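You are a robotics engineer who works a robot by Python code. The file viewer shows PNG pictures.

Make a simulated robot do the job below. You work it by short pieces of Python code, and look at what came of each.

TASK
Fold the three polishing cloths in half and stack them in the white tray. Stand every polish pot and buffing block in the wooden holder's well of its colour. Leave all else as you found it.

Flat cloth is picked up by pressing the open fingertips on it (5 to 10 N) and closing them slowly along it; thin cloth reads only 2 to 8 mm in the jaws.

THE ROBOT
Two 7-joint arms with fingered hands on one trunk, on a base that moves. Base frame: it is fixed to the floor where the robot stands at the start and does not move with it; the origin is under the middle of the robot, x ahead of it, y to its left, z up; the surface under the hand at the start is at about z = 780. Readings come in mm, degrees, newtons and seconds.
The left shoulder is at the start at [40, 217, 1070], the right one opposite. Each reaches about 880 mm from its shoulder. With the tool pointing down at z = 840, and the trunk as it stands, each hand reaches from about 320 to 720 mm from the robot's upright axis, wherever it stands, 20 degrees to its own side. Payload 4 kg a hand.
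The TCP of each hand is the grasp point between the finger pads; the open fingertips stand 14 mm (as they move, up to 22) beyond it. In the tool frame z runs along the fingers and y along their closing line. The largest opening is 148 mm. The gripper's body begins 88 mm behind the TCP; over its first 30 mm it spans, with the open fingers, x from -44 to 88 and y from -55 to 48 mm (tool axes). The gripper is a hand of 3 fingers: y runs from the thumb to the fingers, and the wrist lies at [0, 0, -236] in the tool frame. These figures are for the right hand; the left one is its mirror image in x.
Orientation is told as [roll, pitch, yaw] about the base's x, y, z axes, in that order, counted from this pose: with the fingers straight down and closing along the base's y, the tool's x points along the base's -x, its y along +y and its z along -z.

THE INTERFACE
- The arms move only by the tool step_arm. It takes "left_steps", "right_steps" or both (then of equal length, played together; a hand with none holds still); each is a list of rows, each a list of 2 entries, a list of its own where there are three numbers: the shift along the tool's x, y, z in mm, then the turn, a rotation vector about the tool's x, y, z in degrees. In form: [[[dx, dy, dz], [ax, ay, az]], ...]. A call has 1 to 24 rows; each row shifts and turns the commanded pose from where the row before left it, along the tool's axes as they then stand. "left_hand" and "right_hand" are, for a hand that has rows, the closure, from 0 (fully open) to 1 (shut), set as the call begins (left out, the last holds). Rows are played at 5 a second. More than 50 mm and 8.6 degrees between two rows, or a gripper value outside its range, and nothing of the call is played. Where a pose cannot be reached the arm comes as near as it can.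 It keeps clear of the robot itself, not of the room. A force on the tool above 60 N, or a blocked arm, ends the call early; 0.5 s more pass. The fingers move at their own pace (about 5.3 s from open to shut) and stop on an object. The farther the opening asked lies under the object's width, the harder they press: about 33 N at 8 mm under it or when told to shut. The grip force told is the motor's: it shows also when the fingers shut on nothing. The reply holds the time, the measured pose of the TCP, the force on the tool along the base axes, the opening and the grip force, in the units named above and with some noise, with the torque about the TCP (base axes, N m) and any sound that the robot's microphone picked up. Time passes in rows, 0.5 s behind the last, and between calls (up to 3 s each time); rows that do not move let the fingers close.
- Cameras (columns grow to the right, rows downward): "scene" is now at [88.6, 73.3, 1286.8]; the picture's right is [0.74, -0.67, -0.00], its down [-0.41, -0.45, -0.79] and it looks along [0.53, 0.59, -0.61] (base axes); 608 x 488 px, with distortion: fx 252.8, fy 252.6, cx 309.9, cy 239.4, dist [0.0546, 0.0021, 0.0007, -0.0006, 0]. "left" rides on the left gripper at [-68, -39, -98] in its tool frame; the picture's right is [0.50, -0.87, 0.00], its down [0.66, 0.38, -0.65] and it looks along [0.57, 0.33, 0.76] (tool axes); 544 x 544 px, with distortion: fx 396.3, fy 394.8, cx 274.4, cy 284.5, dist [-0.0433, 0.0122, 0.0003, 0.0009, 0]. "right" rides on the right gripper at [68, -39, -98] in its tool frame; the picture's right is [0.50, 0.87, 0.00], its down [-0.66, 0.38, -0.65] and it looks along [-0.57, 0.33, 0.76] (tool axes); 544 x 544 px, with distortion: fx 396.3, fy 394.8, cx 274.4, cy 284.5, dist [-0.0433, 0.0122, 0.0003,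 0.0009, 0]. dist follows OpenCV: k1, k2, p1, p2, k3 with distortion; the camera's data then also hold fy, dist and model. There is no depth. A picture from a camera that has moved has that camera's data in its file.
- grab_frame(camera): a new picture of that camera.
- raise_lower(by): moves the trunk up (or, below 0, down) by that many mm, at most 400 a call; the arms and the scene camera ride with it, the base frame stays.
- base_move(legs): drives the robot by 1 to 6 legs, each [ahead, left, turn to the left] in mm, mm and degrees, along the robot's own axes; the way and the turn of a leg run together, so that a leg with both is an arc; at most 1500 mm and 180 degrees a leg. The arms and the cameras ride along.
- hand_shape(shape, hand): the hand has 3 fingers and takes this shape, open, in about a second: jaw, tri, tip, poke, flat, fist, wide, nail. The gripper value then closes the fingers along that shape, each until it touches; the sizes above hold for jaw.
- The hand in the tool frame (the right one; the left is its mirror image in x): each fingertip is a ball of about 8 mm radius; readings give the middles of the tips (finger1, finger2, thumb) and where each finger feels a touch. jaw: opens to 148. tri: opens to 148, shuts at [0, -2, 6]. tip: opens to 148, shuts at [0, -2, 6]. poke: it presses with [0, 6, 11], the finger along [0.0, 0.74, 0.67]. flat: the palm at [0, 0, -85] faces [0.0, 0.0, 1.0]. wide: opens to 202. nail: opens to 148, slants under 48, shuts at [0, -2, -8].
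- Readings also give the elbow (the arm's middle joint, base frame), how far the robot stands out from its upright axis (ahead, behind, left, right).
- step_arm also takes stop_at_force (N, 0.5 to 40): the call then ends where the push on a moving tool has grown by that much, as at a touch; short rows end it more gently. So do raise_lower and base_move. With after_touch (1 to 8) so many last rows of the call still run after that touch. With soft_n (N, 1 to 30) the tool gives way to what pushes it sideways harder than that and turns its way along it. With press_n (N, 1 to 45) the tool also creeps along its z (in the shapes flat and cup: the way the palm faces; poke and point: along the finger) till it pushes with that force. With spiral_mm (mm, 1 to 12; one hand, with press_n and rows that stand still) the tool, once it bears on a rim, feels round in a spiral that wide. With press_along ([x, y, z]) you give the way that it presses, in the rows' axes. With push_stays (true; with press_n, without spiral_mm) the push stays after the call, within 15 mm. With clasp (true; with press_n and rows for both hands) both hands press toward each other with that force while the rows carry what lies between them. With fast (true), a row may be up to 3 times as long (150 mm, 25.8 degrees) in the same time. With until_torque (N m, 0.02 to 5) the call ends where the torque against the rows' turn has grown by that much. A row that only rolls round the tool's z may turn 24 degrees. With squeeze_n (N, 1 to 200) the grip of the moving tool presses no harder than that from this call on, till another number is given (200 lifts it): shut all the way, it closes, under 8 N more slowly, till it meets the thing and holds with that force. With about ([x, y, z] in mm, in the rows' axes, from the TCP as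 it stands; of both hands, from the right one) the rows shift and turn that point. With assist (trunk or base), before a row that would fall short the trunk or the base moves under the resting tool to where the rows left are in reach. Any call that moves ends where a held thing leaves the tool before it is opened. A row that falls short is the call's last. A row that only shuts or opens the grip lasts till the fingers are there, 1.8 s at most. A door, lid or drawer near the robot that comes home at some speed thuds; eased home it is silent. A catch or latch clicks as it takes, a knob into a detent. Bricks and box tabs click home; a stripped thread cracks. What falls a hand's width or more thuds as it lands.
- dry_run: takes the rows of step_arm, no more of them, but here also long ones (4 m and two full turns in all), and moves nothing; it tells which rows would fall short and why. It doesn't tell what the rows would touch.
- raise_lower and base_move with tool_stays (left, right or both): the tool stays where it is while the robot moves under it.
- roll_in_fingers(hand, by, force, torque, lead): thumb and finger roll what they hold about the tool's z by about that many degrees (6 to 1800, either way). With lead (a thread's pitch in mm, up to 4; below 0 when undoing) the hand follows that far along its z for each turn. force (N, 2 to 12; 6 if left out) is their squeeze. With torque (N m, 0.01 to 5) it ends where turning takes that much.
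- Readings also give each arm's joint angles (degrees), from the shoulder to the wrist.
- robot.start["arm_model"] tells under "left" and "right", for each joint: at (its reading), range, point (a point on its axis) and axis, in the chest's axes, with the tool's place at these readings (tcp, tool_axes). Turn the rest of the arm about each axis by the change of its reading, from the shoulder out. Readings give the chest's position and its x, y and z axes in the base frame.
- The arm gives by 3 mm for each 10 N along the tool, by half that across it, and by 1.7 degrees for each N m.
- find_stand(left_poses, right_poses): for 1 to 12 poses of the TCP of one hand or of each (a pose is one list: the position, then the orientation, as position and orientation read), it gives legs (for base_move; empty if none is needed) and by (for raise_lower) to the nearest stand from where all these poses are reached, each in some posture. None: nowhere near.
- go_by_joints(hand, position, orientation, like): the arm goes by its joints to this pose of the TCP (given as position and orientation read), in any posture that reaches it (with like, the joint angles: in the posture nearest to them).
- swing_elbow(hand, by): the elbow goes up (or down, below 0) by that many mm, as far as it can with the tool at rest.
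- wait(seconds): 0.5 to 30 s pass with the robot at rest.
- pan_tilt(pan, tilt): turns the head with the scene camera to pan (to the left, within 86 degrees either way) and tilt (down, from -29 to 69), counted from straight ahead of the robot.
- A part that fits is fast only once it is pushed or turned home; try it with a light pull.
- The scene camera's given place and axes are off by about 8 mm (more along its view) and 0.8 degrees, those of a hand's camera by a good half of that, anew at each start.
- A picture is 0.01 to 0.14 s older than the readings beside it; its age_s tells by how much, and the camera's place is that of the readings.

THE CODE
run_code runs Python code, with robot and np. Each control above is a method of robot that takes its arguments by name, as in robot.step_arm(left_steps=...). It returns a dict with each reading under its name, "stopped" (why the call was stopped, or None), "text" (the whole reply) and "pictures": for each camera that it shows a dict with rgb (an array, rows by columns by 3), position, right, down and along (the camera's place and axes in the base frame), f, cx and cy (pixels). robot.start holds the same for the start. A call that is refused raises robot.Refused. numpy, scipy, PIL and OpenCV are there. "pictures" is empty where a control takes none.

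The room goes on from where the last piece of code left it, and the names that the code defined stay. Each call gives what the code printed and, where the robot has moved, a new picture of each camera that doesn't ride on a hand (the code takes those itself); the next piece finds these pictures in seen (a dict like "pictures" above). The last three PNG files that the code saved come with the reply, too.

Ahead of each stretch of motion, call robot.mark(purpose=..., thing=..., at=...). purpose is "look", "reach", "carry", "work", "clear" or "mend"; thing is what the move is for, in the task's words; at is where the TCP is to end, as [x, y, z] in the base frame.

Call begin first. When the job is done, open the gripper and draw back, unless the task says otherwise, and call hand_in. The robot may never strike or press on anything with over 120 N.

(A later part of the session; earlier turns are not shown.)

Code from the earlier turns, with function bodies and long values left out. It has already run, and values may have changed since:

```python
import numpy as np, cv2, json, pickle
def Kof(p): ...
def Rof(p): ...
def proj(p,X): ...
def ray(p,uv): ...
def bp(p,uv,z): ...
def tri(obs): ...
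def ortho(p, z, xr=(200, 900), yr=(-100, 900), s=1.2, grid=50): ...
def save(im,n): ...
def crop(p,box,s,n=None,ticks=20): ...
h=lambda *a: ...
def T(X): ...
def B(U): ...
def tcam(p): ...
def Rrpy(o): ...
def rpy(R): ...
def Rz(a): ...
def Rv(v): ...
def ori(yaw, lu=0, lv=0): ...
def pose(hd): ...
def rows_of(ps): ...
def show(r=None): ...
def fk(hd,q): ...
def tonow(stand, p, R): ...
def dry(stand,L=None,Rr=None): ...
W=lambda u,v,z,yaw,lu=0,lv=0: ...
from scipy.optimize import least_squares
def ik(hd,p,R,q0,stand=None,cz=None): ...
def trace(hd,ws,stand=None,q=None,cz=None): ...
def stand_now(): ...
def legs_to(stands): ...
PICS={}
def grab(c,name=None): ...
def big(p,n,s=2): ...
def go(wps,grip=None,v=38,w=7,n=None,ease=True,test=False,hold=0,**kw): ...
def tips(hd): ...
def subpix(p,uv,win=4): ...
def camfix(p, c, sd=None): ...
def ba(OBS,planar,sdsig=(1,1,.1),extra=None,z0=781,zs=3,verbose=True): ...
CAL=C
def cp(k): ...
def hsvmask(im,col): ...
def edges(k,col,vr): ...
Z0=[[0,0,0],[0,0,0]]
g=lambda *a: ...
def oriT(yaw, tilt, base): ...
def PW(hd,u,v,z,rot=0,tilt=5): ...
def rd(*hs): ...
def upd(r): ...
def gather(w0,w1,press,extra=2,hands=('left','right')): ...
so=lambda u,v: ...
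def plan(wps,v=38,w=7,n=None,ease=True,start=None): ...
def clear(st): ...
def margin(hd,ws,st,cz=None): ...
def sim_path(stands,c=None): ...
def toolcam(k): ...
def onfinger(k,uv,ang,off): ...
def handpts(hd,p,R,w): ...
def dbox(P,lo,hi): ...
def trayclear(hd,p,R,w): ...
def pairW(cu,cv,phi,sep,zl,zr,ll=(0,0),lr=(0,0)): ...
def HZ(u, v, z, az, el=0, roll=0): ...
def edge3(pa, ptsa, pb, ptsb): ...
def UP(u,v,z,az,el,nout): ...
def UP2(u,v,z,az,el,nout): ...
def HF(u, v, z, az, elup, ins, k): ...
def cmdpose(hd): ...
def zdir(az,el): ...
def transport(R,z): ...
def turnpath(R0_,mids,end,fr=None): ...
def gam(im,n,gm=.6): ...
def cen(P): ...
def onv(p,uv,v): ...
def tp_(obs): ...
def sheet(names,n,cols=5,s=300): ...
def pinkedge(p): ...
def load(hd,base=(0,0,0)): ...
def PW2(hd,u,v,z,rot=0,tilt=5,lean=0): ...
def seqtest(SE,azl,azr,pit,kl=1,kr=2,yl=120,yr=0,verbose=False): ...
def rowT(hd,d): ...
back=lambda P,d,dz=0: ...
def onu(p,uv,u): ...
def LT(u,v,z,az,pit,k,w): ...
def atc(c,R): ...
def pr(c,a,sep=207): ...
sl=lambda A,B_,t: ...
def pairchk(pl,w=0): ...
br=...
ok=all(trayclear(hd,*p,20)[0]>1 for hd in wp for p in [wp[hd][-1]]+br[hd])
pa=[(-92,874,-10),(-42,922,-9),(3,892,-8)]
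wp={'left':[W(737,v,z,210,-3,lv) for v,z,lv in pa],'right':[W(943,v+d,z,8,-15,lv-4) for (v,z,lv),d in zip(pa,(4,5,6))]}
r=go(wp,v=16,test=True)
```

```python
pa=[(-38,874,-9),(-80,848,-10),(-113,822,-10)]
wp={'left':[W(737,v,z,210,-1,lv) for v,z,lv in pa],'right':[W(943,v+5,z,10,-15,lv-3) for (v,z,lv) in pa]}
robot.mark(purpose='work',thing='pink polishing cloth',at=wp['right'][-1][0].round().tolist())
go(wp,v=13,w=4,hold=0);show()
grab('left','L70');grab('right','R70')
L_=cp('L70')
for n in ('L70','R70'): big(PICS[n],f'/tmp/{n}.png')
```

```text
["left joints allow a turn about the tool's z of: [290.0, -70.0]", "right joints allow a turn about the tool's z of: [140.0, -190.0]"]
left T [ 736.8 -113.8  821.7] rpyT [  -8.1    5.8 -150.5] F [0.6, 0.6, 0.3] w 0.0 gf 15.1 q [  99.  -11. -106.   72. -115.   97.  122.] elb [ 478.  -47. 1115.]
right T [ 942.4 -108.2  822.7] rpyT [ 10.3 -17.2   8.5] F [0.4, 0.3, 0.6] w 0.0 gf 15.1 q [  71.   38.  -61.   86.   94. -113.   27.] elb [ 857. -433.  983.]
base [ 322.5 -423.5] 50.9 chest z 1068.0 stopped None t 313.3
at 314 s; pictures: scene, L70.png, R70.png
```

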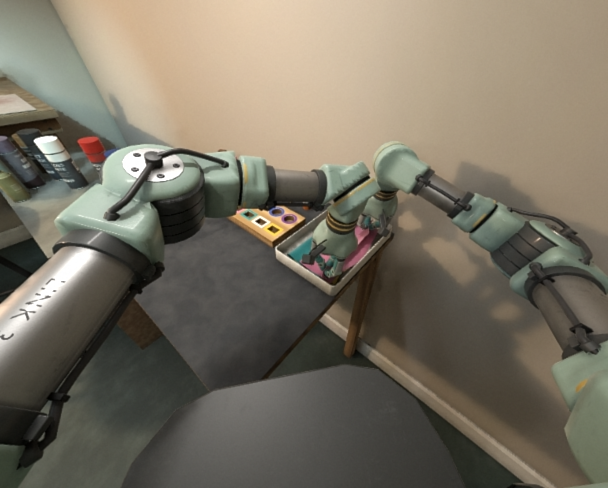

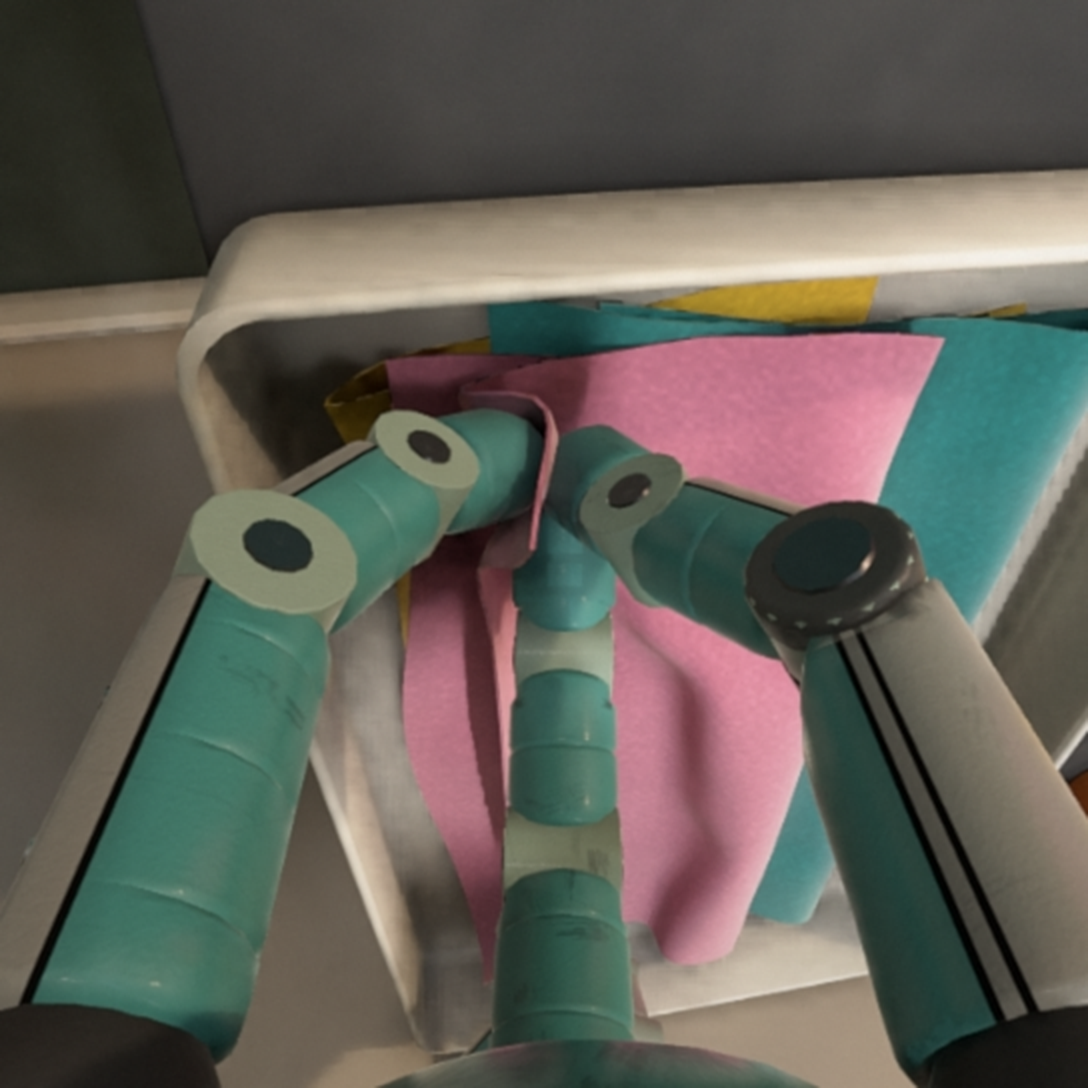

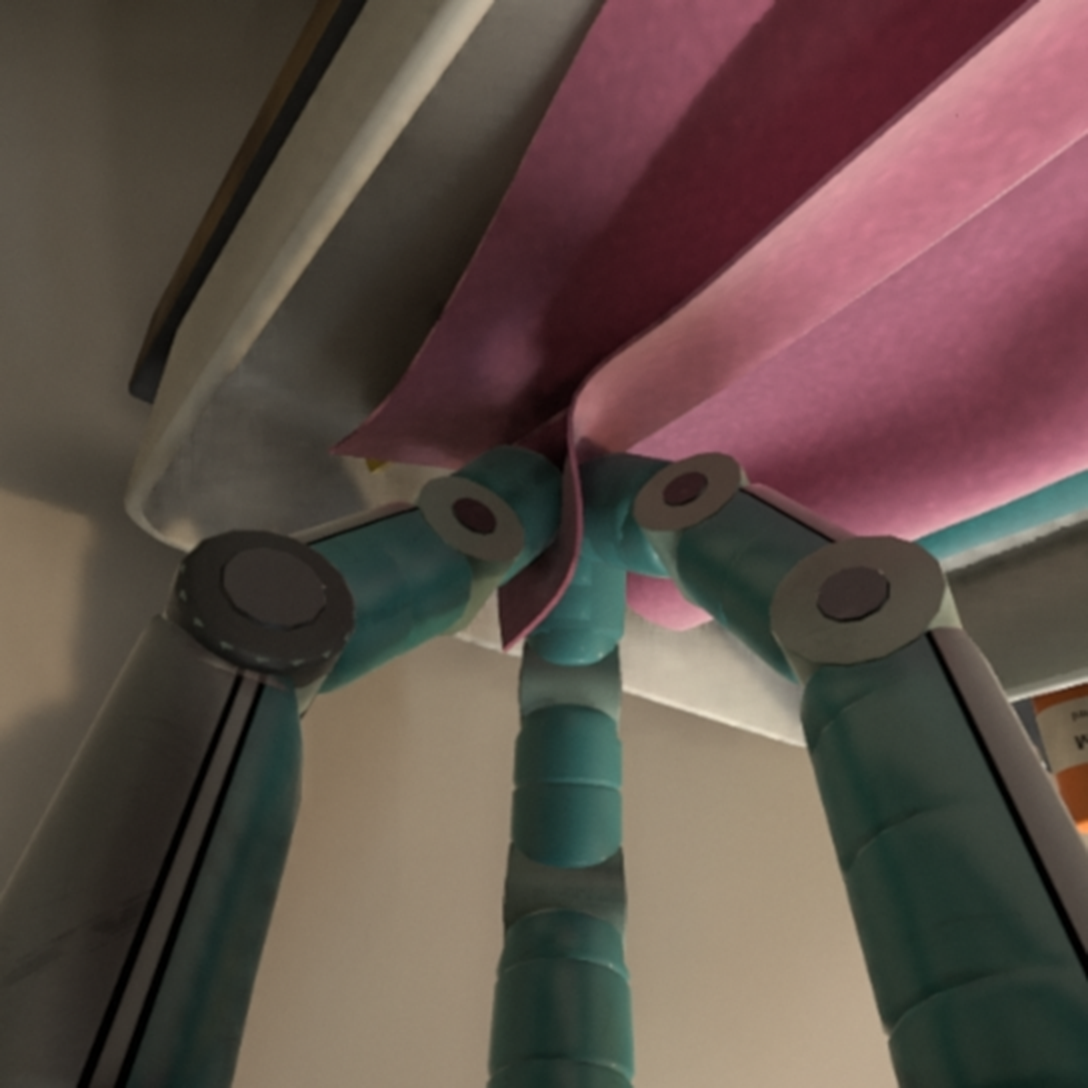

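```python
pa=[(-92,874,-10),(-42,922,-9),(4,890,-8),(-4,853,-8),(-42,826,-10)]
wp={'left':[W(737,v,z,210,-2,lv) for v,z,lv in pa],'right':[W(943,v+5,z+1,10,-15,lv-3) for (v,z,lv) in pa]}
pl=plan(wp,16,4);pairchk(pl);print(min(trayclear(hd,*p,0)[0] for hd in pl for p in pl[hd]))
robot.mark(purpose='mend',thing='pink polishing cloth',at=wp['right'][-1][0].round().tolist())
go(wp,v=16,w=4,hold=0);show()
grab('left','L71');grab('right','R71')
for n in ('L71','R71'): big(PICS[n],f'/tmp/{n}.png')
```

```text
19 sep 207.2 207.4 clear 25.0
15.5
["left joints allow a turn about the tool's z of: [280.0, -80.0]", "right joints allow a turn about the tool's z of: [150.0, -190.0]"]
left T [736.7 -41.9 825.8] rpyT [  -7.6    6.6 -150.4] F [0.7, 0.4, 0.5] w 0.0 gf 14.8 q [  98.   -6. -105.   67. -116.   96.  113.] elb [ 457.  -19. 1110.]
right T [942.9 -37.4 827.1] rpyT [ 10.1 -16.7   8.7] F [0.8, 0.3, 0.2] w 0.0 gf 15.4 q [  75.   27.  -62.   68.   90. -109.   19.] elb [ 831. -361.  997.]
base [ 322.5 -423.5] 50.9 chest z 1068.1 stopped None t 318.8
at 320 s; pictures: scene, L71.png, R71.png
```

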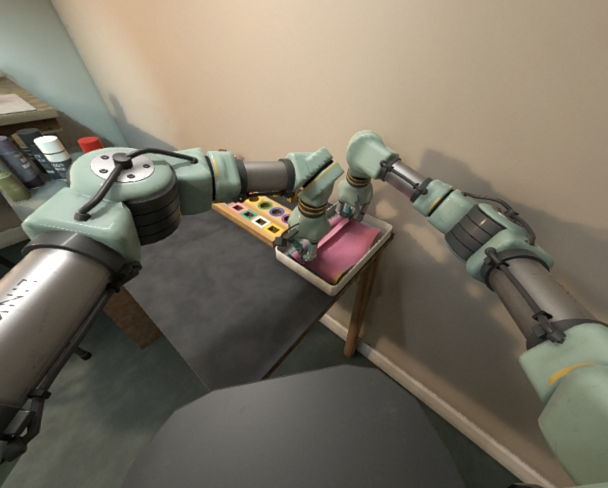

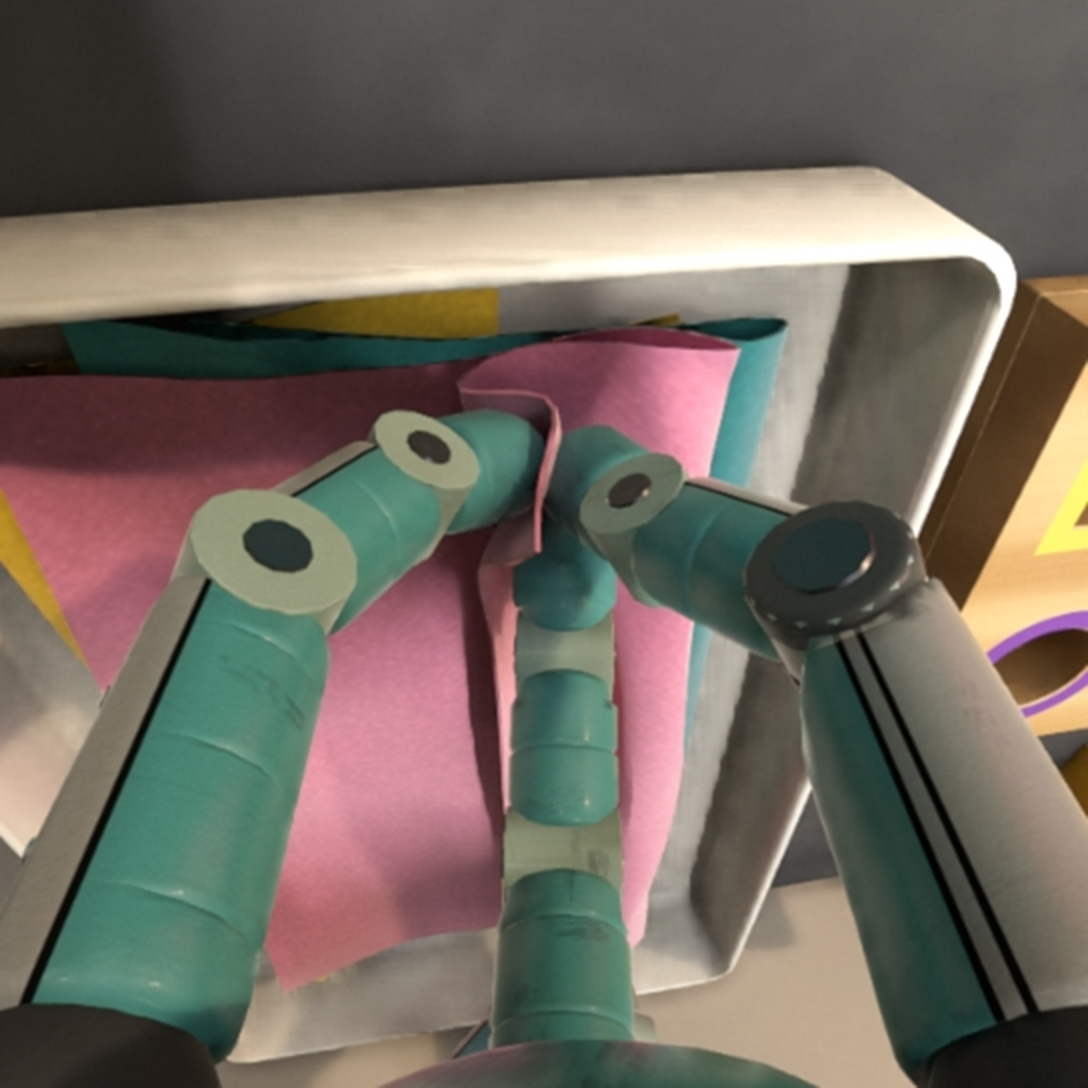

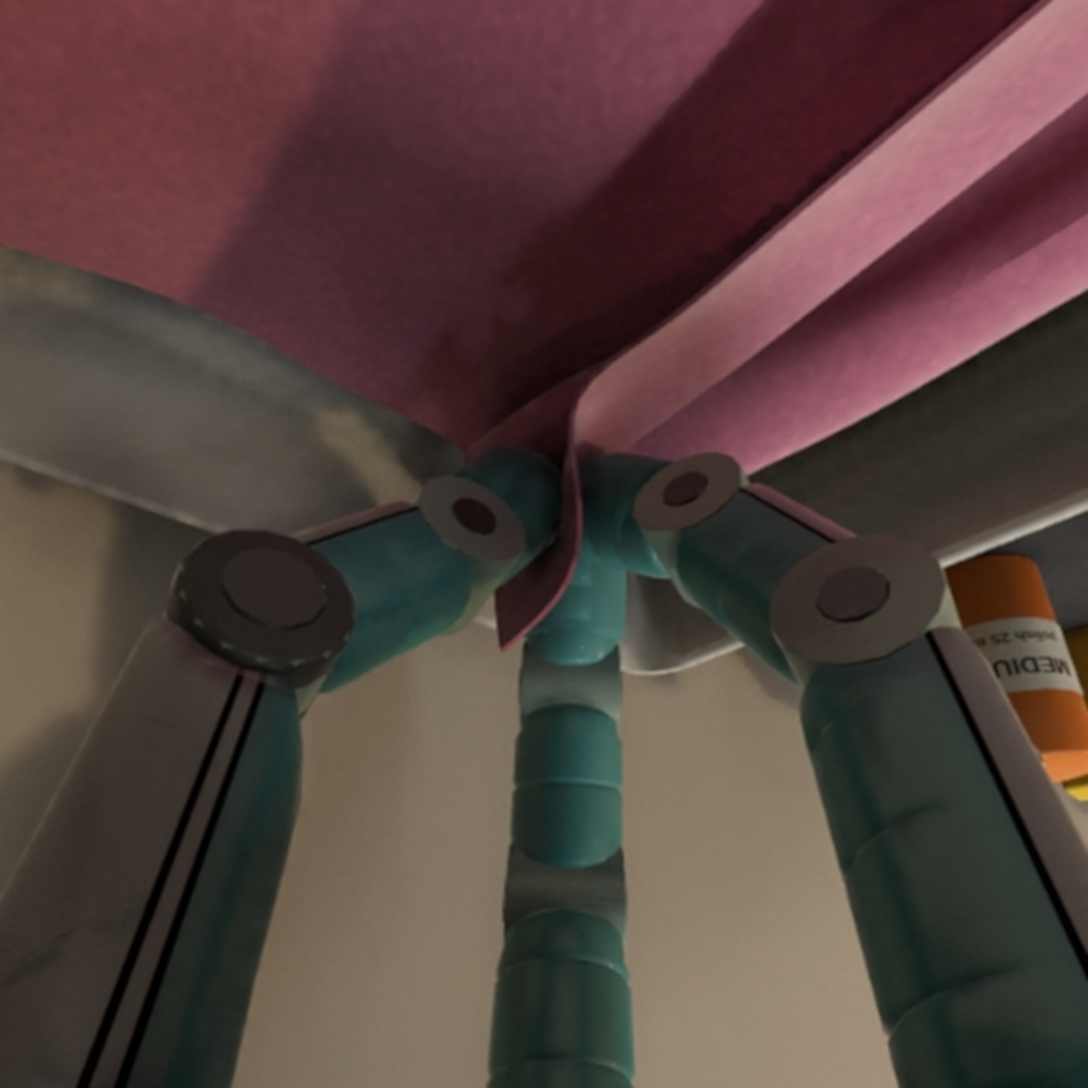

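```python
L_=cp('L71');print('fold',[T(bp(L_,uv,798)).round().tolist() for uv in [(369,175),(355,235),(343,350),(320,470)]],'curl',T(bp(L_,(229,191),800)).round())
wp={'left':[W(737,-76,821,210,-1,-12)],'right':[W(943,-71,823,10,-15,-15)]}
robot.mark(purpose='work',thing='pink polishing cloth',at=wp['right'][-1][0].round().tolist())
go(wp,v=12,w=4,hold=0);show()
grab('left','L72');big(PICS['L72'],'/tmp/a.png')
```

```text
fold [[725.0, -4.0, 798.0], [751.0, -6.0, 798.0], [828.0, -1.0, 798.0], [989.0, 0.0, 798.0]] curl [726. -55. 800.]
["left joints allow a turn about the tool's z of: [290.0, -70.0]", "right joints allow a turn about the tool's z of: [150.0, -190.0]"]
left T [737.5 -76.6 821.2] rpyT [ -10.2    7.  -150.6] F [0.7, 0.8, 0.5] w 0.0 gf 15.1 q [  98.   -9. -106.   70. -118.   98.  118.] elb [ 471.  -38. 1112.]
right T [943.1 -70.9 822.4] rpyT [ 12.7 -17.3   7.9] F [0.6, 0.2, 0.6] w 0.0 gf 14.6 q [  72.   34.  -61.   79.   91. -108.   23.] elb [ 848. -405.  984.]
base [ 322.5 -423.5] 50.9 chest z 1068.1 stopped None t 321.4
at 322 s; pictures: scene, a.png
```

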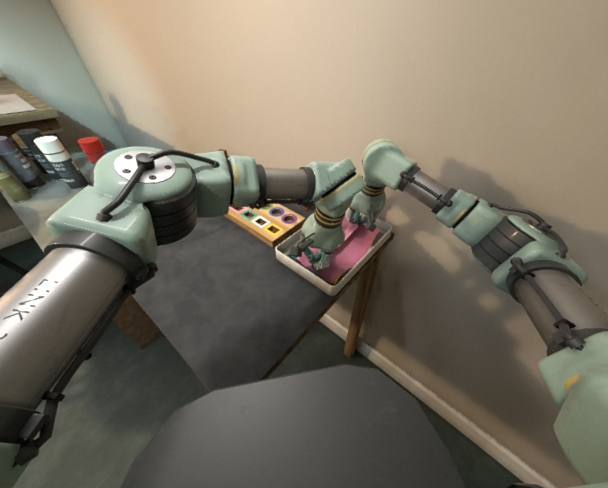

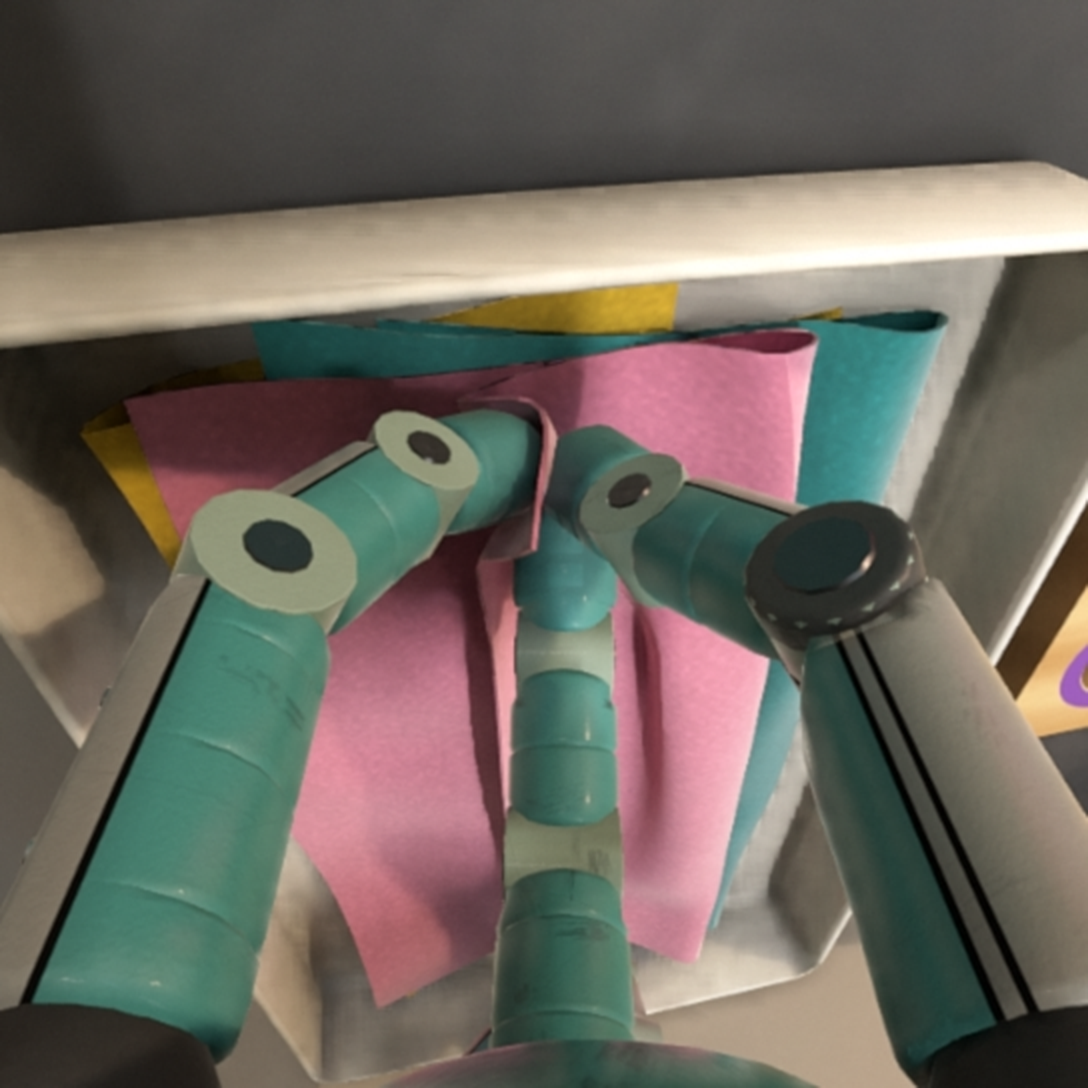

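```python
L_=cp('L72');print('fold',[T(bp(L_,uv,797)).round().tolist() for uv in [(409,168),(398,248),(383,335),(349,480)]],'curl',T(bp(L_,(229,199),799)).round(),'edge',T(bp(L_,(62,200),793)).round())
robot.mark(purpose='clear',thing='pink polishing cloth',at=W(938,-137,860,0)[0].round().tolist())
r=upd(robot.step_arm(left_steps=[Z0]*2,right_steps=[Z0]*2,left_hand=1-20/148,right_hand=1-20/148))
br={'left':[W(738,-100,820,210,0,-8),W(739,-120,824,210,0,-6),W(741,-138,852,205,-2,-5)],'right':[W(943,-95,822,10,-15,-10),W(942,-116,826,10,-15,-7),W(938,-135,854,10,-15,-5)]}
pl=plan(br,12,3);pairchk(pl,20);cl=min(trayclear(hd,*p,20)[0] for hd in pl for p in pl[hd]);print(cl)
if cl>2: go(br,v=12,w=3);show()
grab('left','L73');grab('right','R73')
for n in ('L73','R73'): big(PICS[n],f'/tmp/{n}.png')
```

```text
fold [[722.0, -24.0, 797.0], [759.0, -20.0, 797.0], [816.0, -15.0, 797.0], [1007.0, -8.0, 797.0]] curl [727. -89. 799.] edge [ 724. -143.  793.]
9 sep 198.4 207.6 clear 19.0
9.3
["left joints allow a turn about the tool's z of: [290.0, -60.0]", "right joints allow a turn about the tool's z of: [140.0, -220.0]"]
left T [ 740.6 -137.8  851.6] rpyT [  -3.5    4.  -155.3] F [-0.3, -0.3, -0.4] w 21.0 gf 0.0 q [ 100.  -10. -100.   73. -113.   98.  116.] elb [ 475.  -45. 1124.]
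right T [ 937.5 -135.1  854.2] rpyT [  2.7 -15.8   9.6] F [1.1, 0.9, 0.7] w 19.6 gf 0.2 q [  79.   39.  -68.   86.  107. -124.   34.] elb [ 864. -432. 1021.]
base [ 322.5 -423.5] 50.9 chest z 1068.1 stopped None t 325.7
at 326 s; pictures: scene, L73.png, R73.png
```

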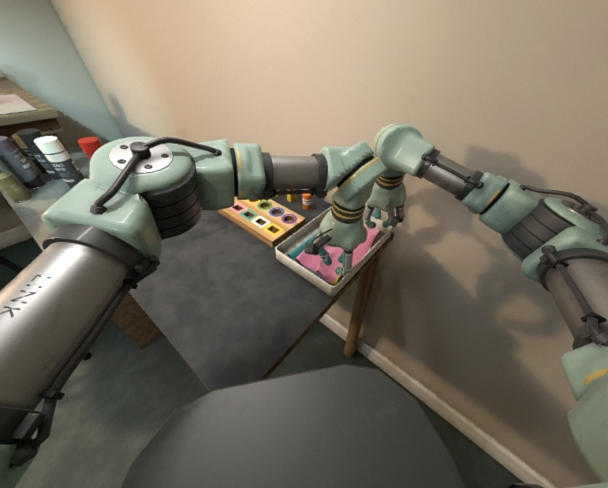

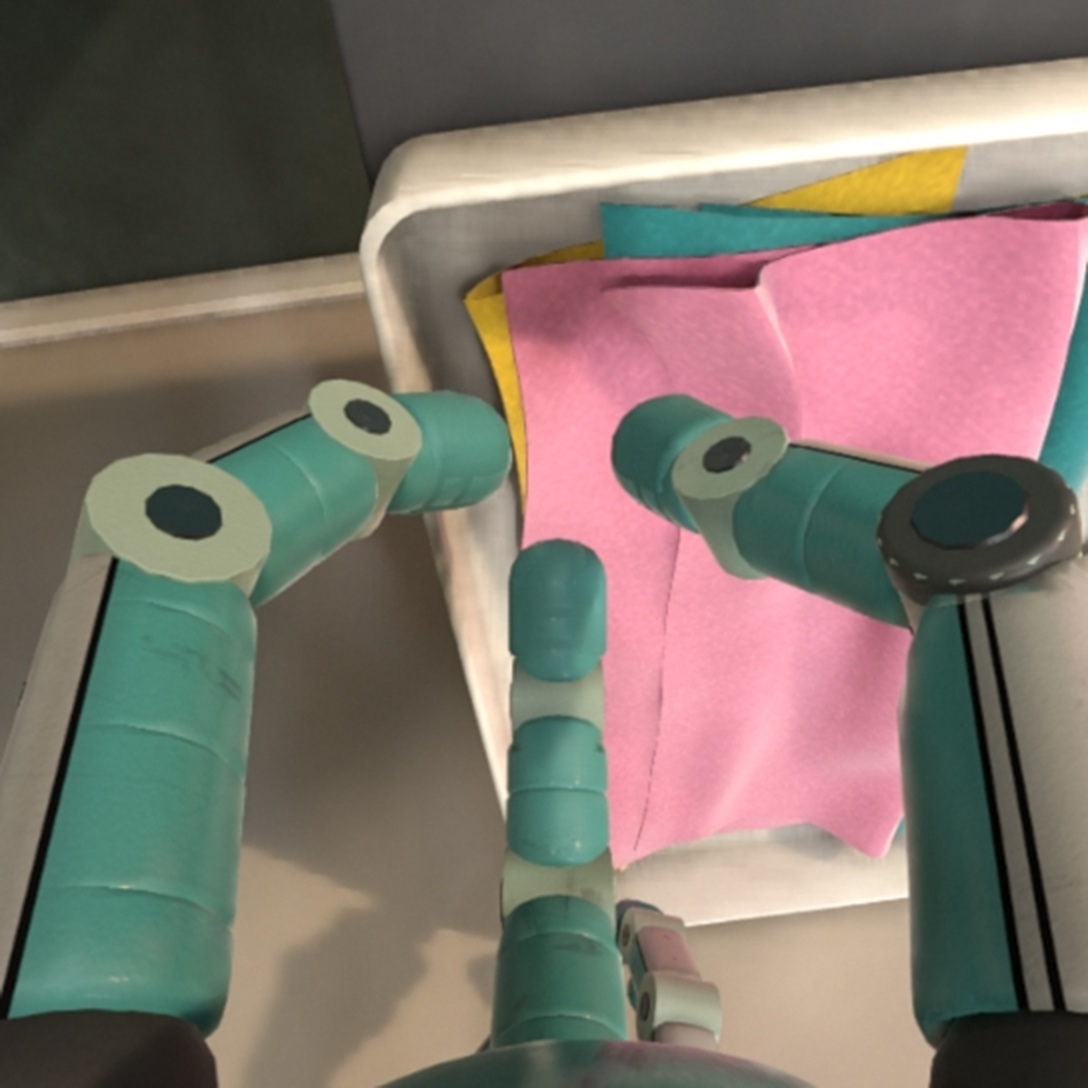

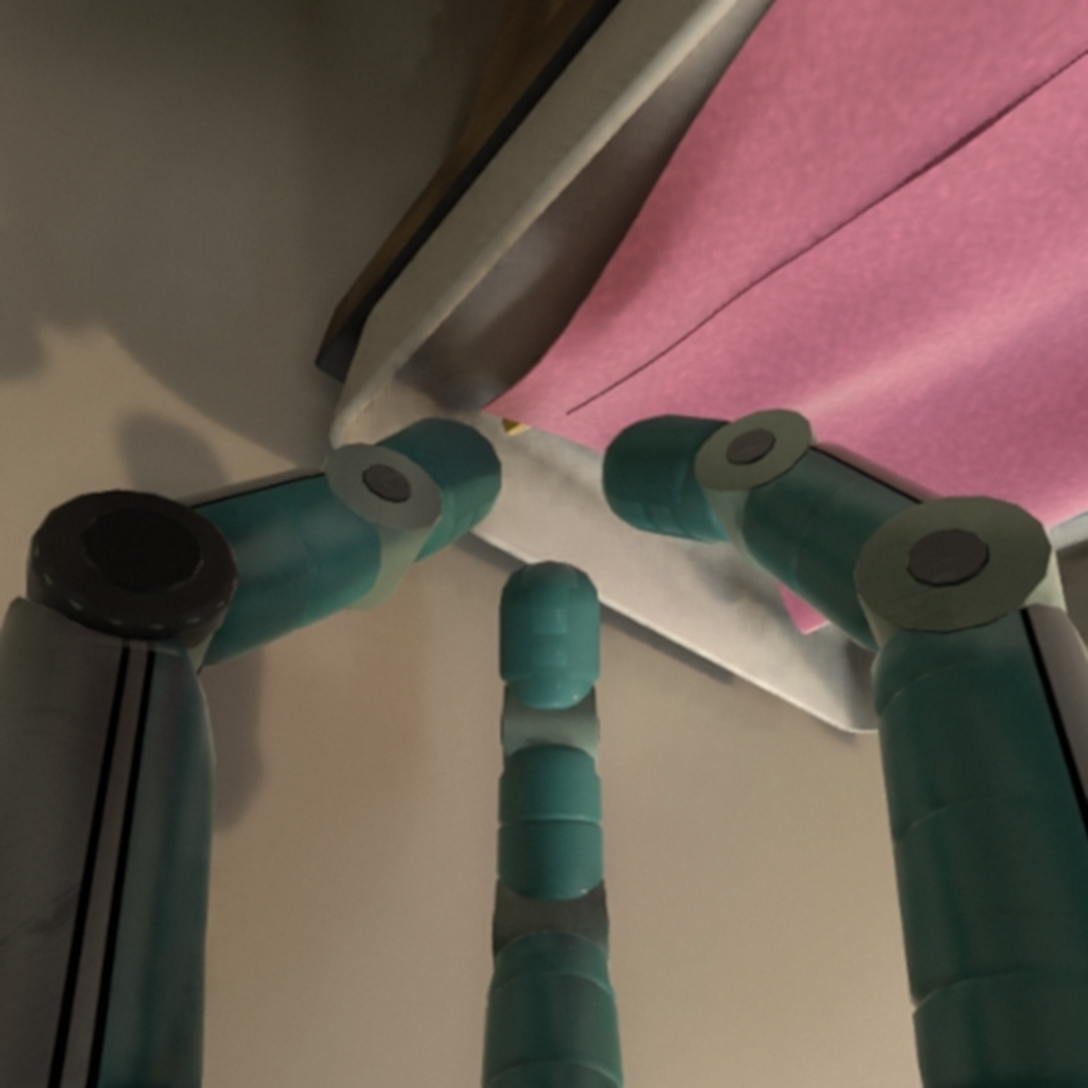

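```python
L_,R_=cp('L73'),cp('R73')
gam(crop(PICS['L73'],(230,90,544,440),3.4),'/tmp/a.png',1.3)
print('top',[T(bp(L_,uv,796)).round().tolist() for uv in [(300,145),(325,175),(339,270),(330,345),(318,425)]],[T(bp(R_,uv,799)).round().tolist() for uv in [(284,207),(400,130),(543,27)]])
print('low',[T(bp(L_,uv,792)).round().tolist() for uv in [(250,135),(262,220),(261,270)]],[T(bp(R_,uv,z)).round().tolist() for uv,z in [((241,204),797),((285,160),792),((330,90),790),((386,0),790)]])
print('fold',[T(bp(L_,uv,797)).round().tolist() for uv in [(543,105),(520,228),(443,428)]])
```

```text
top [[728.0, -123.0, 796.0], [743.0, -113.0, 796.0], [798.0, -106.0, 796.0], [860.0, -110.0, 796.0], [963.0, -119.0, 796.0]] [[956.0, -120.0, 799.0], [898.0, -116.0, 799.0], [851.0, -114.0, 799.0]]
low [[723.0, -143.0, 792.0], [764.0, -142.0, 792.0], [795.0, -146.0, 792.0]] [[970.0, -134.0, 797.0], [941.0, -134.0, 792.0], [908.0, -141.0, 790.0], [877.0, -149.0, 790.0]]
fold [[722.0, -26.0, 797.0], [784.0, -15.0, 797.0], [995.0, -11.0, 797.0]]
at 326 s; pictures: a.png
```

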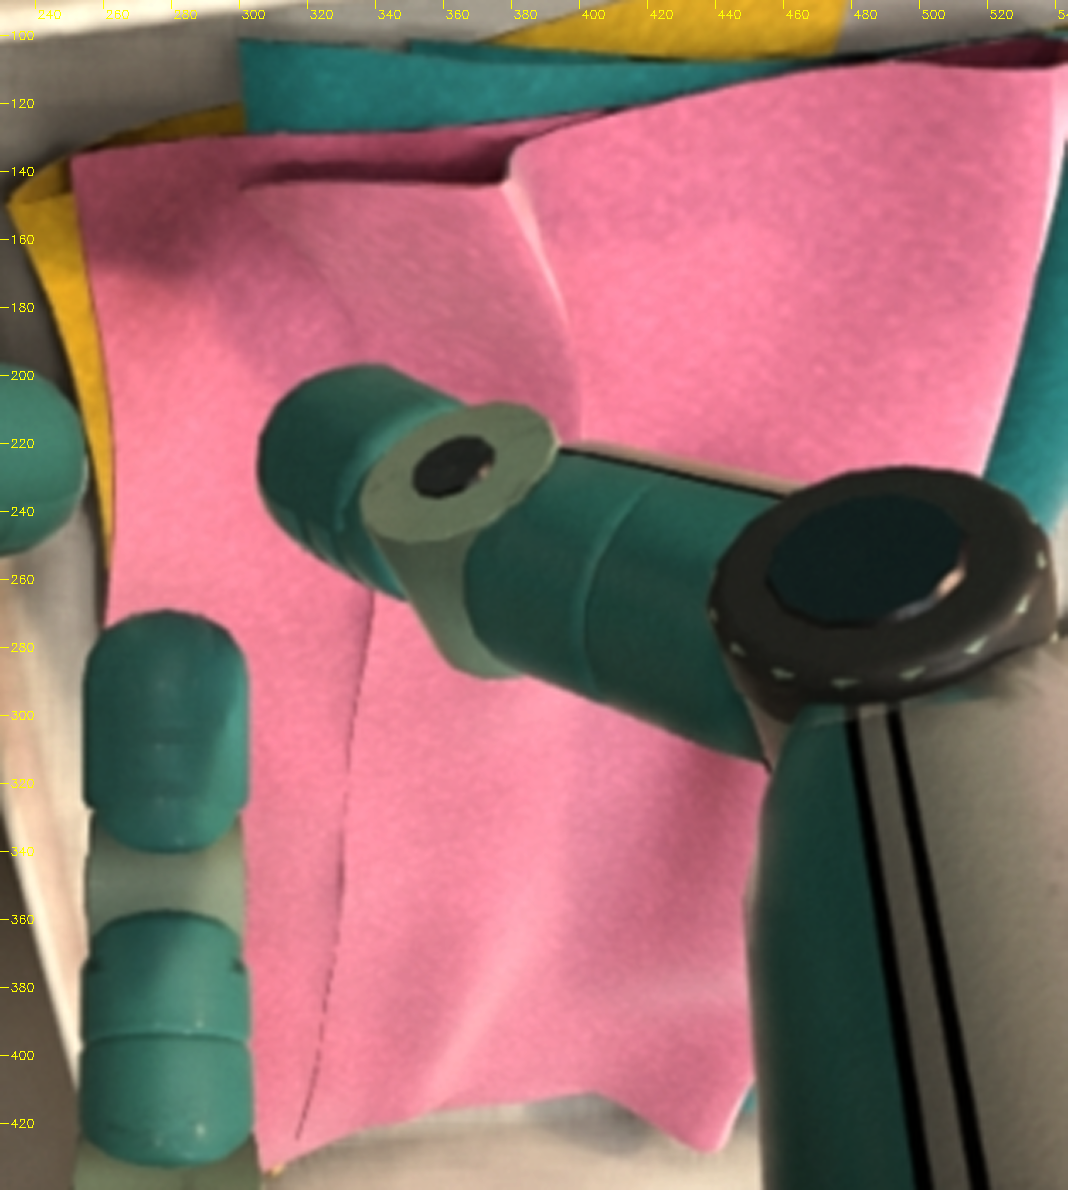

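```python
wp={'left':[W(770,-105,850,192,-3,-8),W(812,-68,821,180,0,-10)],'right':[W(905,-215,915,25,-10,-3),W(775,-280,965,50,0,0)]}
pl=plan(wp,26,6)
o=[]
for a,b in zip(pl['left'],pl['right']):
    Pa,ra=handpts('left',*a,70);Pb,rb=handpts('right',*b,20);o.append((np.linalg.norm(Pa[:,None]-Pb[None],axis=2)-ra[:,None]-rb[None]).min())
print(np.round(o),[trayclear('left',*a,min(70,21+5.6*(i+1)))[0] for i,a in enumerate(pl['left'])],trayclear('left',*W(812,-96,812,180,0,-10),70))
r=go(wp,v=26,w=6,test=True)
if 'every row' in r['text'] and min(o)>10:
    robot.mark(purpose='work',thing='pink polishing cloth',at=B([812,-94,812]).round().tolist())
    go(wp,grip={'left':1-70/148},v=26,w=6);show();print(tips('left'))
    grab('left','L74');big(PICS['L74'],'/tmp/a.png');grab('right','R74');grab('scene','S74')
```

```text
[20. 18. 18. 20. 25. 30. 38. 44. 47. 42. 44. 52. 57.] [np.float64(19.7), np.float64(20.3), np.float64(22.9), np.float64(26.4), np.float64(30.5), np.float64(34.8), np.float64(38.6), np.float64(41.8), np.float64(45.0), np.float64(48.7), np.float64(48.4), np.float64(42.8), np.float64(40.1)] (np.float64(27.8), np.float64(126.0), np.float64(794.1))
12 rows: ['left hand would fall short: row 10, 11 (row 10: joint 2 at its end (1 is at the shoulder); short by 4.0 mm and 1.0 degrees; no clear posture reaches the last pose from here; it does with the base 100.0 mm ahead and 0.0 to the left; it does with the tool turned by [13.0, -7.0, -2.0] degrees about the base axes; with assist the robot looks for a place from which the rows are in reach)', 'left fingertips at the last pose, as now bent (base frame): [[788.0, 137.0, 814.0], [819.0, 146.0, 814.0], [796.0, 167.0, 819.0]]']
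at 326 s; pictures: scene
```

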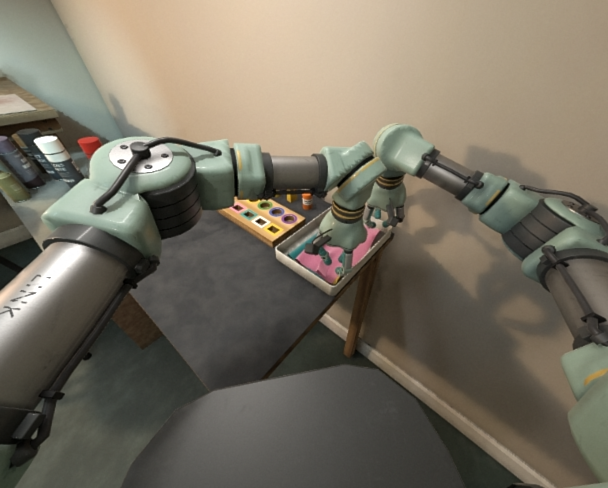

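```python
def cams_seeing(X,mind=0):
    out=[]
    for k in PICS:
        try: p=cp(k)
        except Exception: continue
        uv=proj(p,B(np.array(X,float)))[0];H,Wd=p['rgb'].shape[:2]
        if 8<uv[0]<Wd-8 and 8<uv[1]<H-8: out.append((k,round(np.linalg.norm(T(p['position'])-X)),uv.round().astype(int).tolist()))
    return sorted(out,key=lambda x:x[1])
ims=[]
for k in ['R51','L64','L67','R63','R50','L47','R18','R33']:
    im=ortho(tcam(cp(k)),802,(700,890),(50,420),2.1,grid=20);cv2.putText(im,k,(30,40),0,.7,(255,255,255),2);ims.append(im)
save(np.vstack([np.hstack(ims[i:i+2]) for i in range(0,8,2)]),'/tmp/a.png')
print(CAL)
```

```text
{'S': array([-8.3,  4.5, -9.8, -0.3,  0.5, -0.4]), 'L': array([-0.6,  3.3, -0.7, -0.2, -0.3, -0.3]), 'R': array([-1.3, -1.6, -0.2,  0.1,  0. , -0. ])}
at 326 s; pictures: a.png
```

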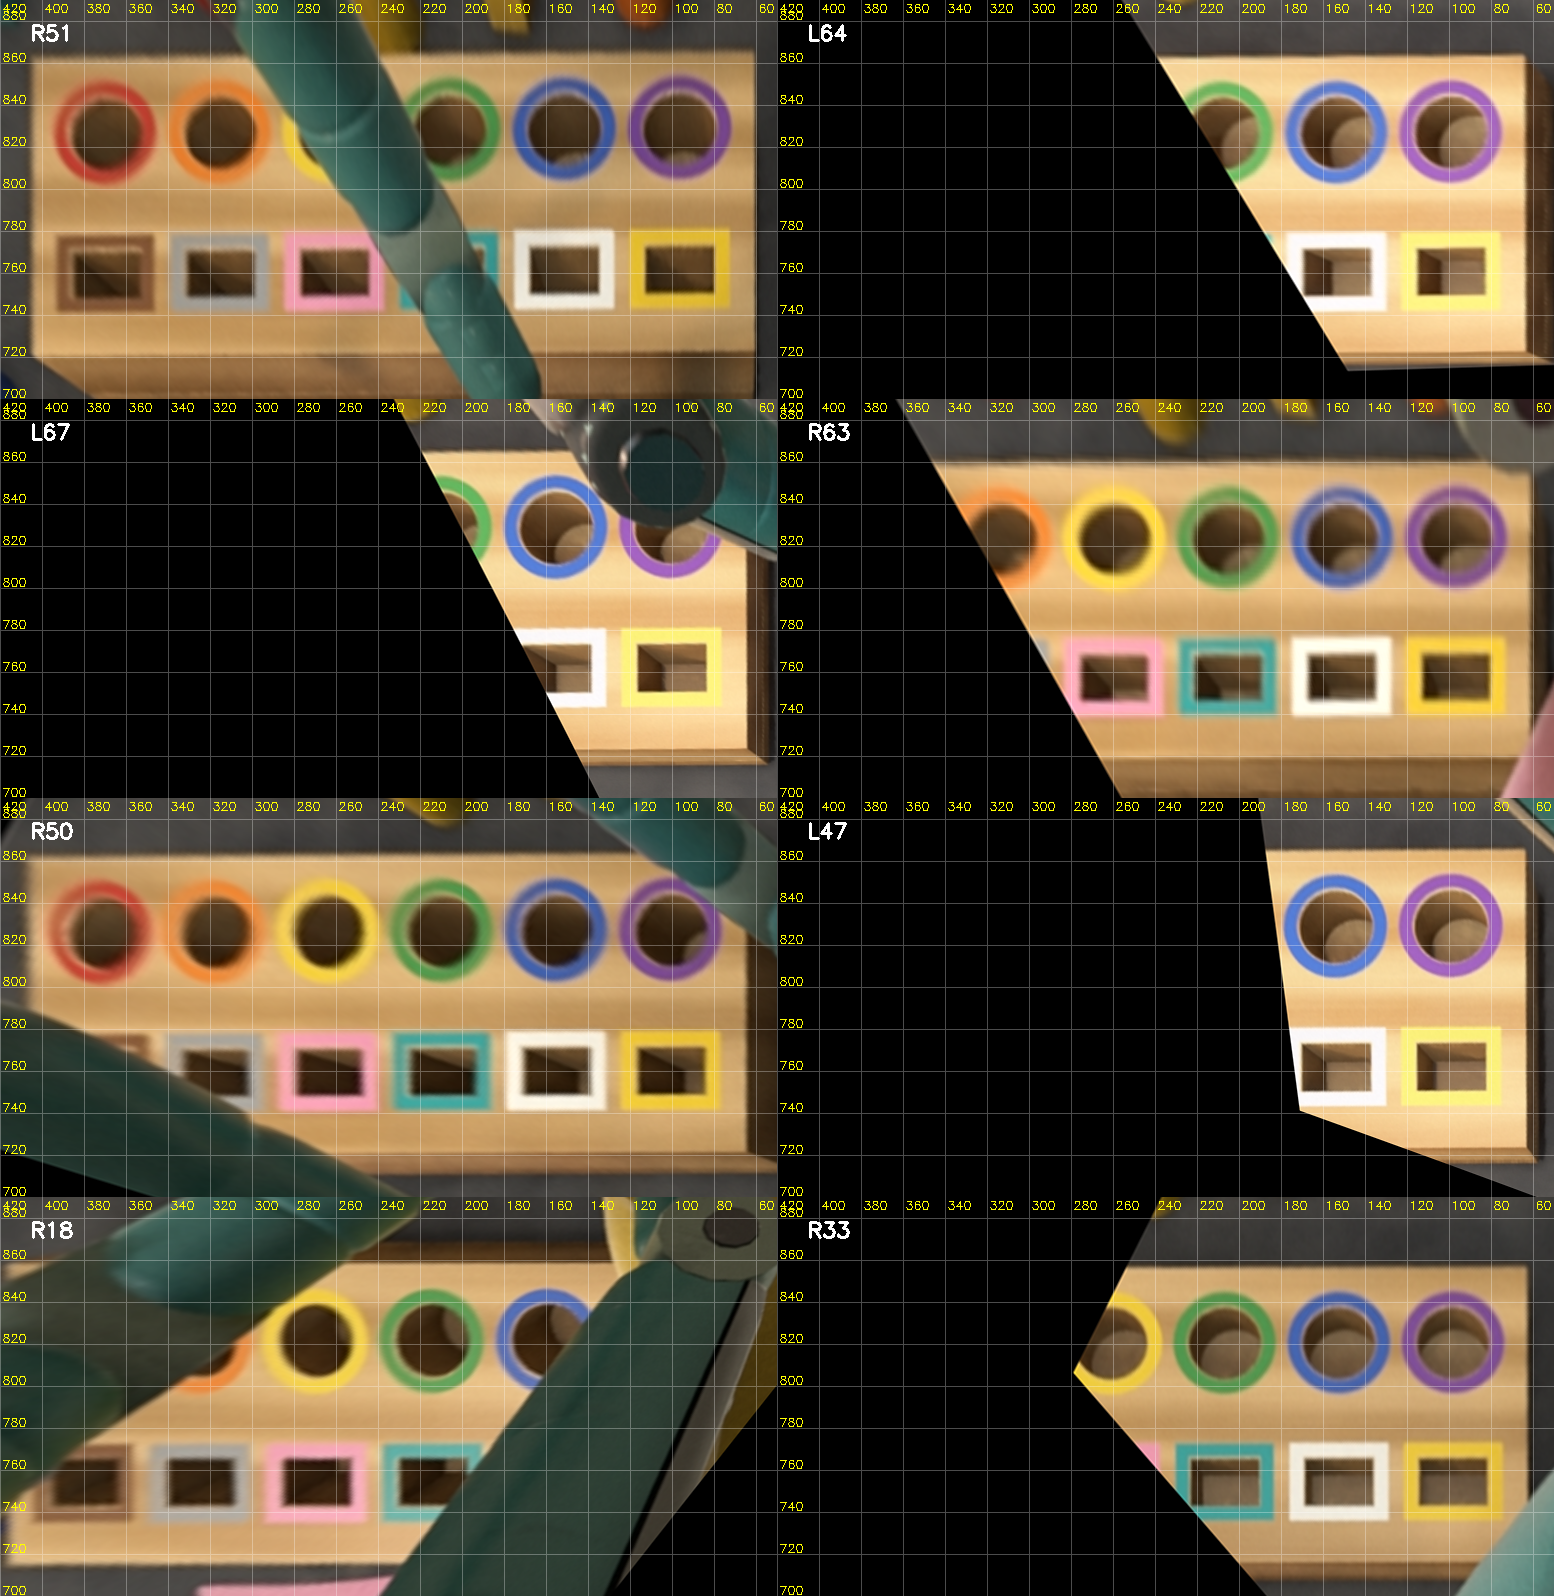

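```python
from scipy.ndimage import map_coordinates
def lab(p):
    if 'lab' not in p: p['lab']=cv2.GaussianBlur(cv2.cvtColor(p['rgb'],cv2.COLOR_RGB2LAB).astype(np.float32),(0,0),.6)*np.array([.6,1,1],np.float32)
    return p['lab']
def samp(im,uv): return np.stack([map_coordinates(im[...,c],[uv[...,1],uv[...,0]],order=1,mode='nearest') for c in range(3)],-1)
def ringpts(r,n=48): a=np.arange(n)*2*np.pi/n;N=np.c_[np.cos(a),np.sin(a)];return N*r,N
def rectpts(a,b,n=10):
    t=np.linspace(-.85,.85,n);P=np.r_[np.c_[np.full(n,a),t*b],np.c_[np.full(n,-a),t*b],np.c_[t*a,np.full(n,b)],np.c_[t*a,np.full(n,-b)]]
    return P,np.repeat([[1,0],[-1,0],[0,1],[0,-1]],n,0).astype(float)
def fitshape(k,p,c,z,P,N,rng=7):
    im=lab(PICS[k]);H,Wd=im.shape[:2]
    def grad(Q,NN):
        a=proj(p,B(np.c_[Q+NN*1.2,np.full(len(Q),z)]));b=proj(p,B(np.c_[Q-NN*1.2,np.full(len(Q),z)]))
        ok=(a[:,0]>1)&(a[:,0]<Wd-2)&(a[:,1]>1)&(a[:,1]<H-2)
        return np.linalg.norm(samp(im,a)-samp(im,b),axis=1)*ok
    g=np.arange(-rng,rng+.1,1.);D=np.array([(x,y) for x in g for y in g])
    sc=np.sqrt(grad((c+D[:,None]+P[None]).reshape(-1,2),np.tile(N,(len(D),1)))).reshape(len(D),-1).mean(1);c=c+D[sc.argmax()]
    t=np.arange(-2.5,2.51,.25);dr=0
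    for it in range(2):
        G=grad((c+P[:,None]+N[:,None]*(t+dr)[None,:,None]).reshape(-1,2),np.repeat(N,len(t),0)).reshape(len(P),-1)
        w=np.maximum(G-.7*G.max(1,keepdims=True),0);off=(w*t).sum(1)/(w.sum(1)+1e-9)+dr;good=(G.max(1)>8)&(abs(off-dr)<2.1)
        if good.sum()<10: return None
        s=least_squares(lambda x:(N@x[:2]+x[2]-off)[good],[0,0,0],loss='cauchy',f_scale=.3);c=c+s.x[:2];dr=s.x[2]
    inl=(abs(s.fun)<.45).sum()/len(P)
    return c,dr,inl
def wellc(i,h): # h: u0,v0,theta,pitch,row gap ; i 0..5 round, 6..11 rect
    return h[:2]+Rz(h[2])[:2,:2]@np.array([(-h[4] if i>5 else 0),(i%6-2.5)*h[3]])
H0=np.array([826,234,0,54.5,66.5]);HOB=[];SZ=[]
for k in PICS:
    if k[0]=='S' or 'st' not in PICS[k]: continue
    p=cp(k);n=0
    for i in range(12):
        c=wellc(i,H0);uv=proj(p,B([*c,805]))[0];X=T(p['position'])
        if not(0<uv[0]<544 and 0<uv[1]<544) or (X[2]-805)/np.linalg.norm(X-[*c,805])<.33: continue
        f=fitshape(k,p,c,805,*(ringpts(24) if i<6 else rectpts(18.7,23.4)))
        if f and f[2]>.72: HOB.append((k,i,proj(p,B([*f[0],805]))[0],f[0],f[2]));SZ.append((i>5,f[1]));n+=1
    if n: print(k,n,np.mean([o[3]-wellc(o[1],H0) for o in HOB[-n:]],0).round(1),end=' | ')
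SZ=np.array(SZ);print(len(HOB),SZ[SZ[:,0]==0,1].mean(),SZ[SZ[:,0]==1,1].mean())
```

```text
R2 3 [-2.7 -1.6] | R5 2 [-1.4 -3.7] | R17 4 [-2.  -3.2] | L18 1 [-0.3 -1.2] | R18 3 [-2.8  1.3] | R21 1 [-1.2  3.7] | R22 1 [-2.4 -2.1] | R30 4 [-3.  -1.3] | L31 1 [-0.3 -1.1] | R31 4 [-2.5  2. ] | R32 2 [-1.7 -4.1] | R33 6 [-6.8  0.8] | R34 6 [-6.8  0.8] | R35 6 [-6.7  0.7] | R36 2 [-6.1 -0.7] | R37 1 [-4.9  0.7] | R39 1 [-5.3  0.7] | R40 1 [-5.3  0.7] | L46 1 [ 0.5 -0.4] | L47 4 [ 1.  -0.1] | R50 9 [-1.6 -1.7] | R51 8 [-2.5 -1.2] | L63 3 [-1.8 -3.6] | R63 8 [-5.1 -2.4] | L64 3 [-0.1  1.7] | L65 3 [0.5 3. ] | L67 2 [0.8 4.1] | L69 2 [1. 1.] | 92 0.16947562451320586 -0.10045940749407614
at 326 s; pictures: none, as the robot has not moved
```

```python
def standkey(k): return tuple(np.round(np.array(PICS[k]['st']['robot x, y, heading'][:2])/15).astype(int))
def picfix(k,C,e):
    # mount C, then a small error of the tool (shift mm, turn deg about the wrist)
    q=camfix(PICS[k],C);st=PICS[k]['st'];hd='left' if k[0]=='L' else 'right'
    o=np.array(st[hd+'_position']);M=Rv(e[3:6]);q['position']=M@(q['position']-o)+o+e[:3]
    for a in ('right','down','along'): q[a]=M@q[a]
    return q
def holderba(HOB,verbose=True):
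    keys=sorted({o[0] for o in HOB});sts=sorted({standkey(k) for k in keys})
    def f(x):
        h=x[:5];z=x[5];C={'L':x[6:12],'R':x[12:18]};sd=x[18:18+3*len(sts)].reshape(-1,3);E=x[18+3*len(sts):].reshape(-1,6);r=[]
        for j,k in enumerate(keys):
            oo=[o for o in HOB if o[0]==k];s=sd[sts.index(standkey(k))];q=picfix(k,C[k[0]],E[j])
            X=B(np.array([[*wellc(o[1],h),z] for o in oo]));o_=np.r_[PICS[k]['st']['robot x, y, heading'][:2],0];X=(X-o_)@Rz(s[2])+o_-np.r_[s[:2],0]
            r+=list(((proj(q,X)-[o[2] for o in oo])/.3).ravel())
        return np.r_[r,(C['L']-CAL['L'])/[1.5,1.5,2,.2,.2,.2],(C['R']-CAL['R'])/[1.5,1.5,2,.2,.2,.2],(sd/[1,1,.1]).ravel(),(E/[.6,.6,.6,.17,.17,.17]).ravel()]
    s=least_squares(f,np.r_[H0,805,CAL['L'],CAL['R'],np.zeros(3*len(sts)+6*len(keys))],loss='soft_l1',f_scale=2)
    sg=np.sqrt(np.diag(np.linalg.inv(s.jac.T@s.jac)));x=s.x
    print('rms',np.sqrt(np.mean(s.fun[:2*len(HOB)]**2)).round(2),'h',x[:6].round(2).tolist(),sg[:6].round(2).tolist());print(x[6:18].round(2).tolist(),sg[6:18].round(2).tolist())
    print([(a,b) for a,b in zip(sts,x[18:18+3*len(sts)].reshape(-1,3).round(2).tolist())])
    E=x[18+3*len(sts):].reshape(-1,6);print('pose err rms',np.sqrt((E**2).mean(0)).round(2).tolist())
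    return x,keys,E
xh,hk,hE=holderba(HOB)
```

```text
rms 7.09 h [821.92, 233.91, 0.03, 53.62, 66.1, 806.27] [0.96, 0.92, 0.12, 0.12, 0.16, 0.62]
[-4.3, 1.59, -4.03, -0.37, 0.35, -0.43, 1.03, -1.56, 0.3, -0.1, 0.11, 0.09] [1.15, 1.0, 1.08, 0.14, 0.19, 0.16, 0.72, 0.55, 0.76, 0.08, 0.1, 0.09]
[((np.int64(-11), np.int64(-1)), [-0.11, -0.03, -0.01]), ((np.int64(2), np.int64(17)), [-0.18, -0.87, -0.04]), ((np.int64(8), np.int64(-2)), [0.65, 0.82, 0.0]), ((np.int64(28), np.int64(-22)), [-0.33, 0.06, 0.03])]
pose err rms [0.32, 0.4, 0.27, 0.04, 0.09, 0.14]
at 326 s; pictures: none, as the robot has not moved
```

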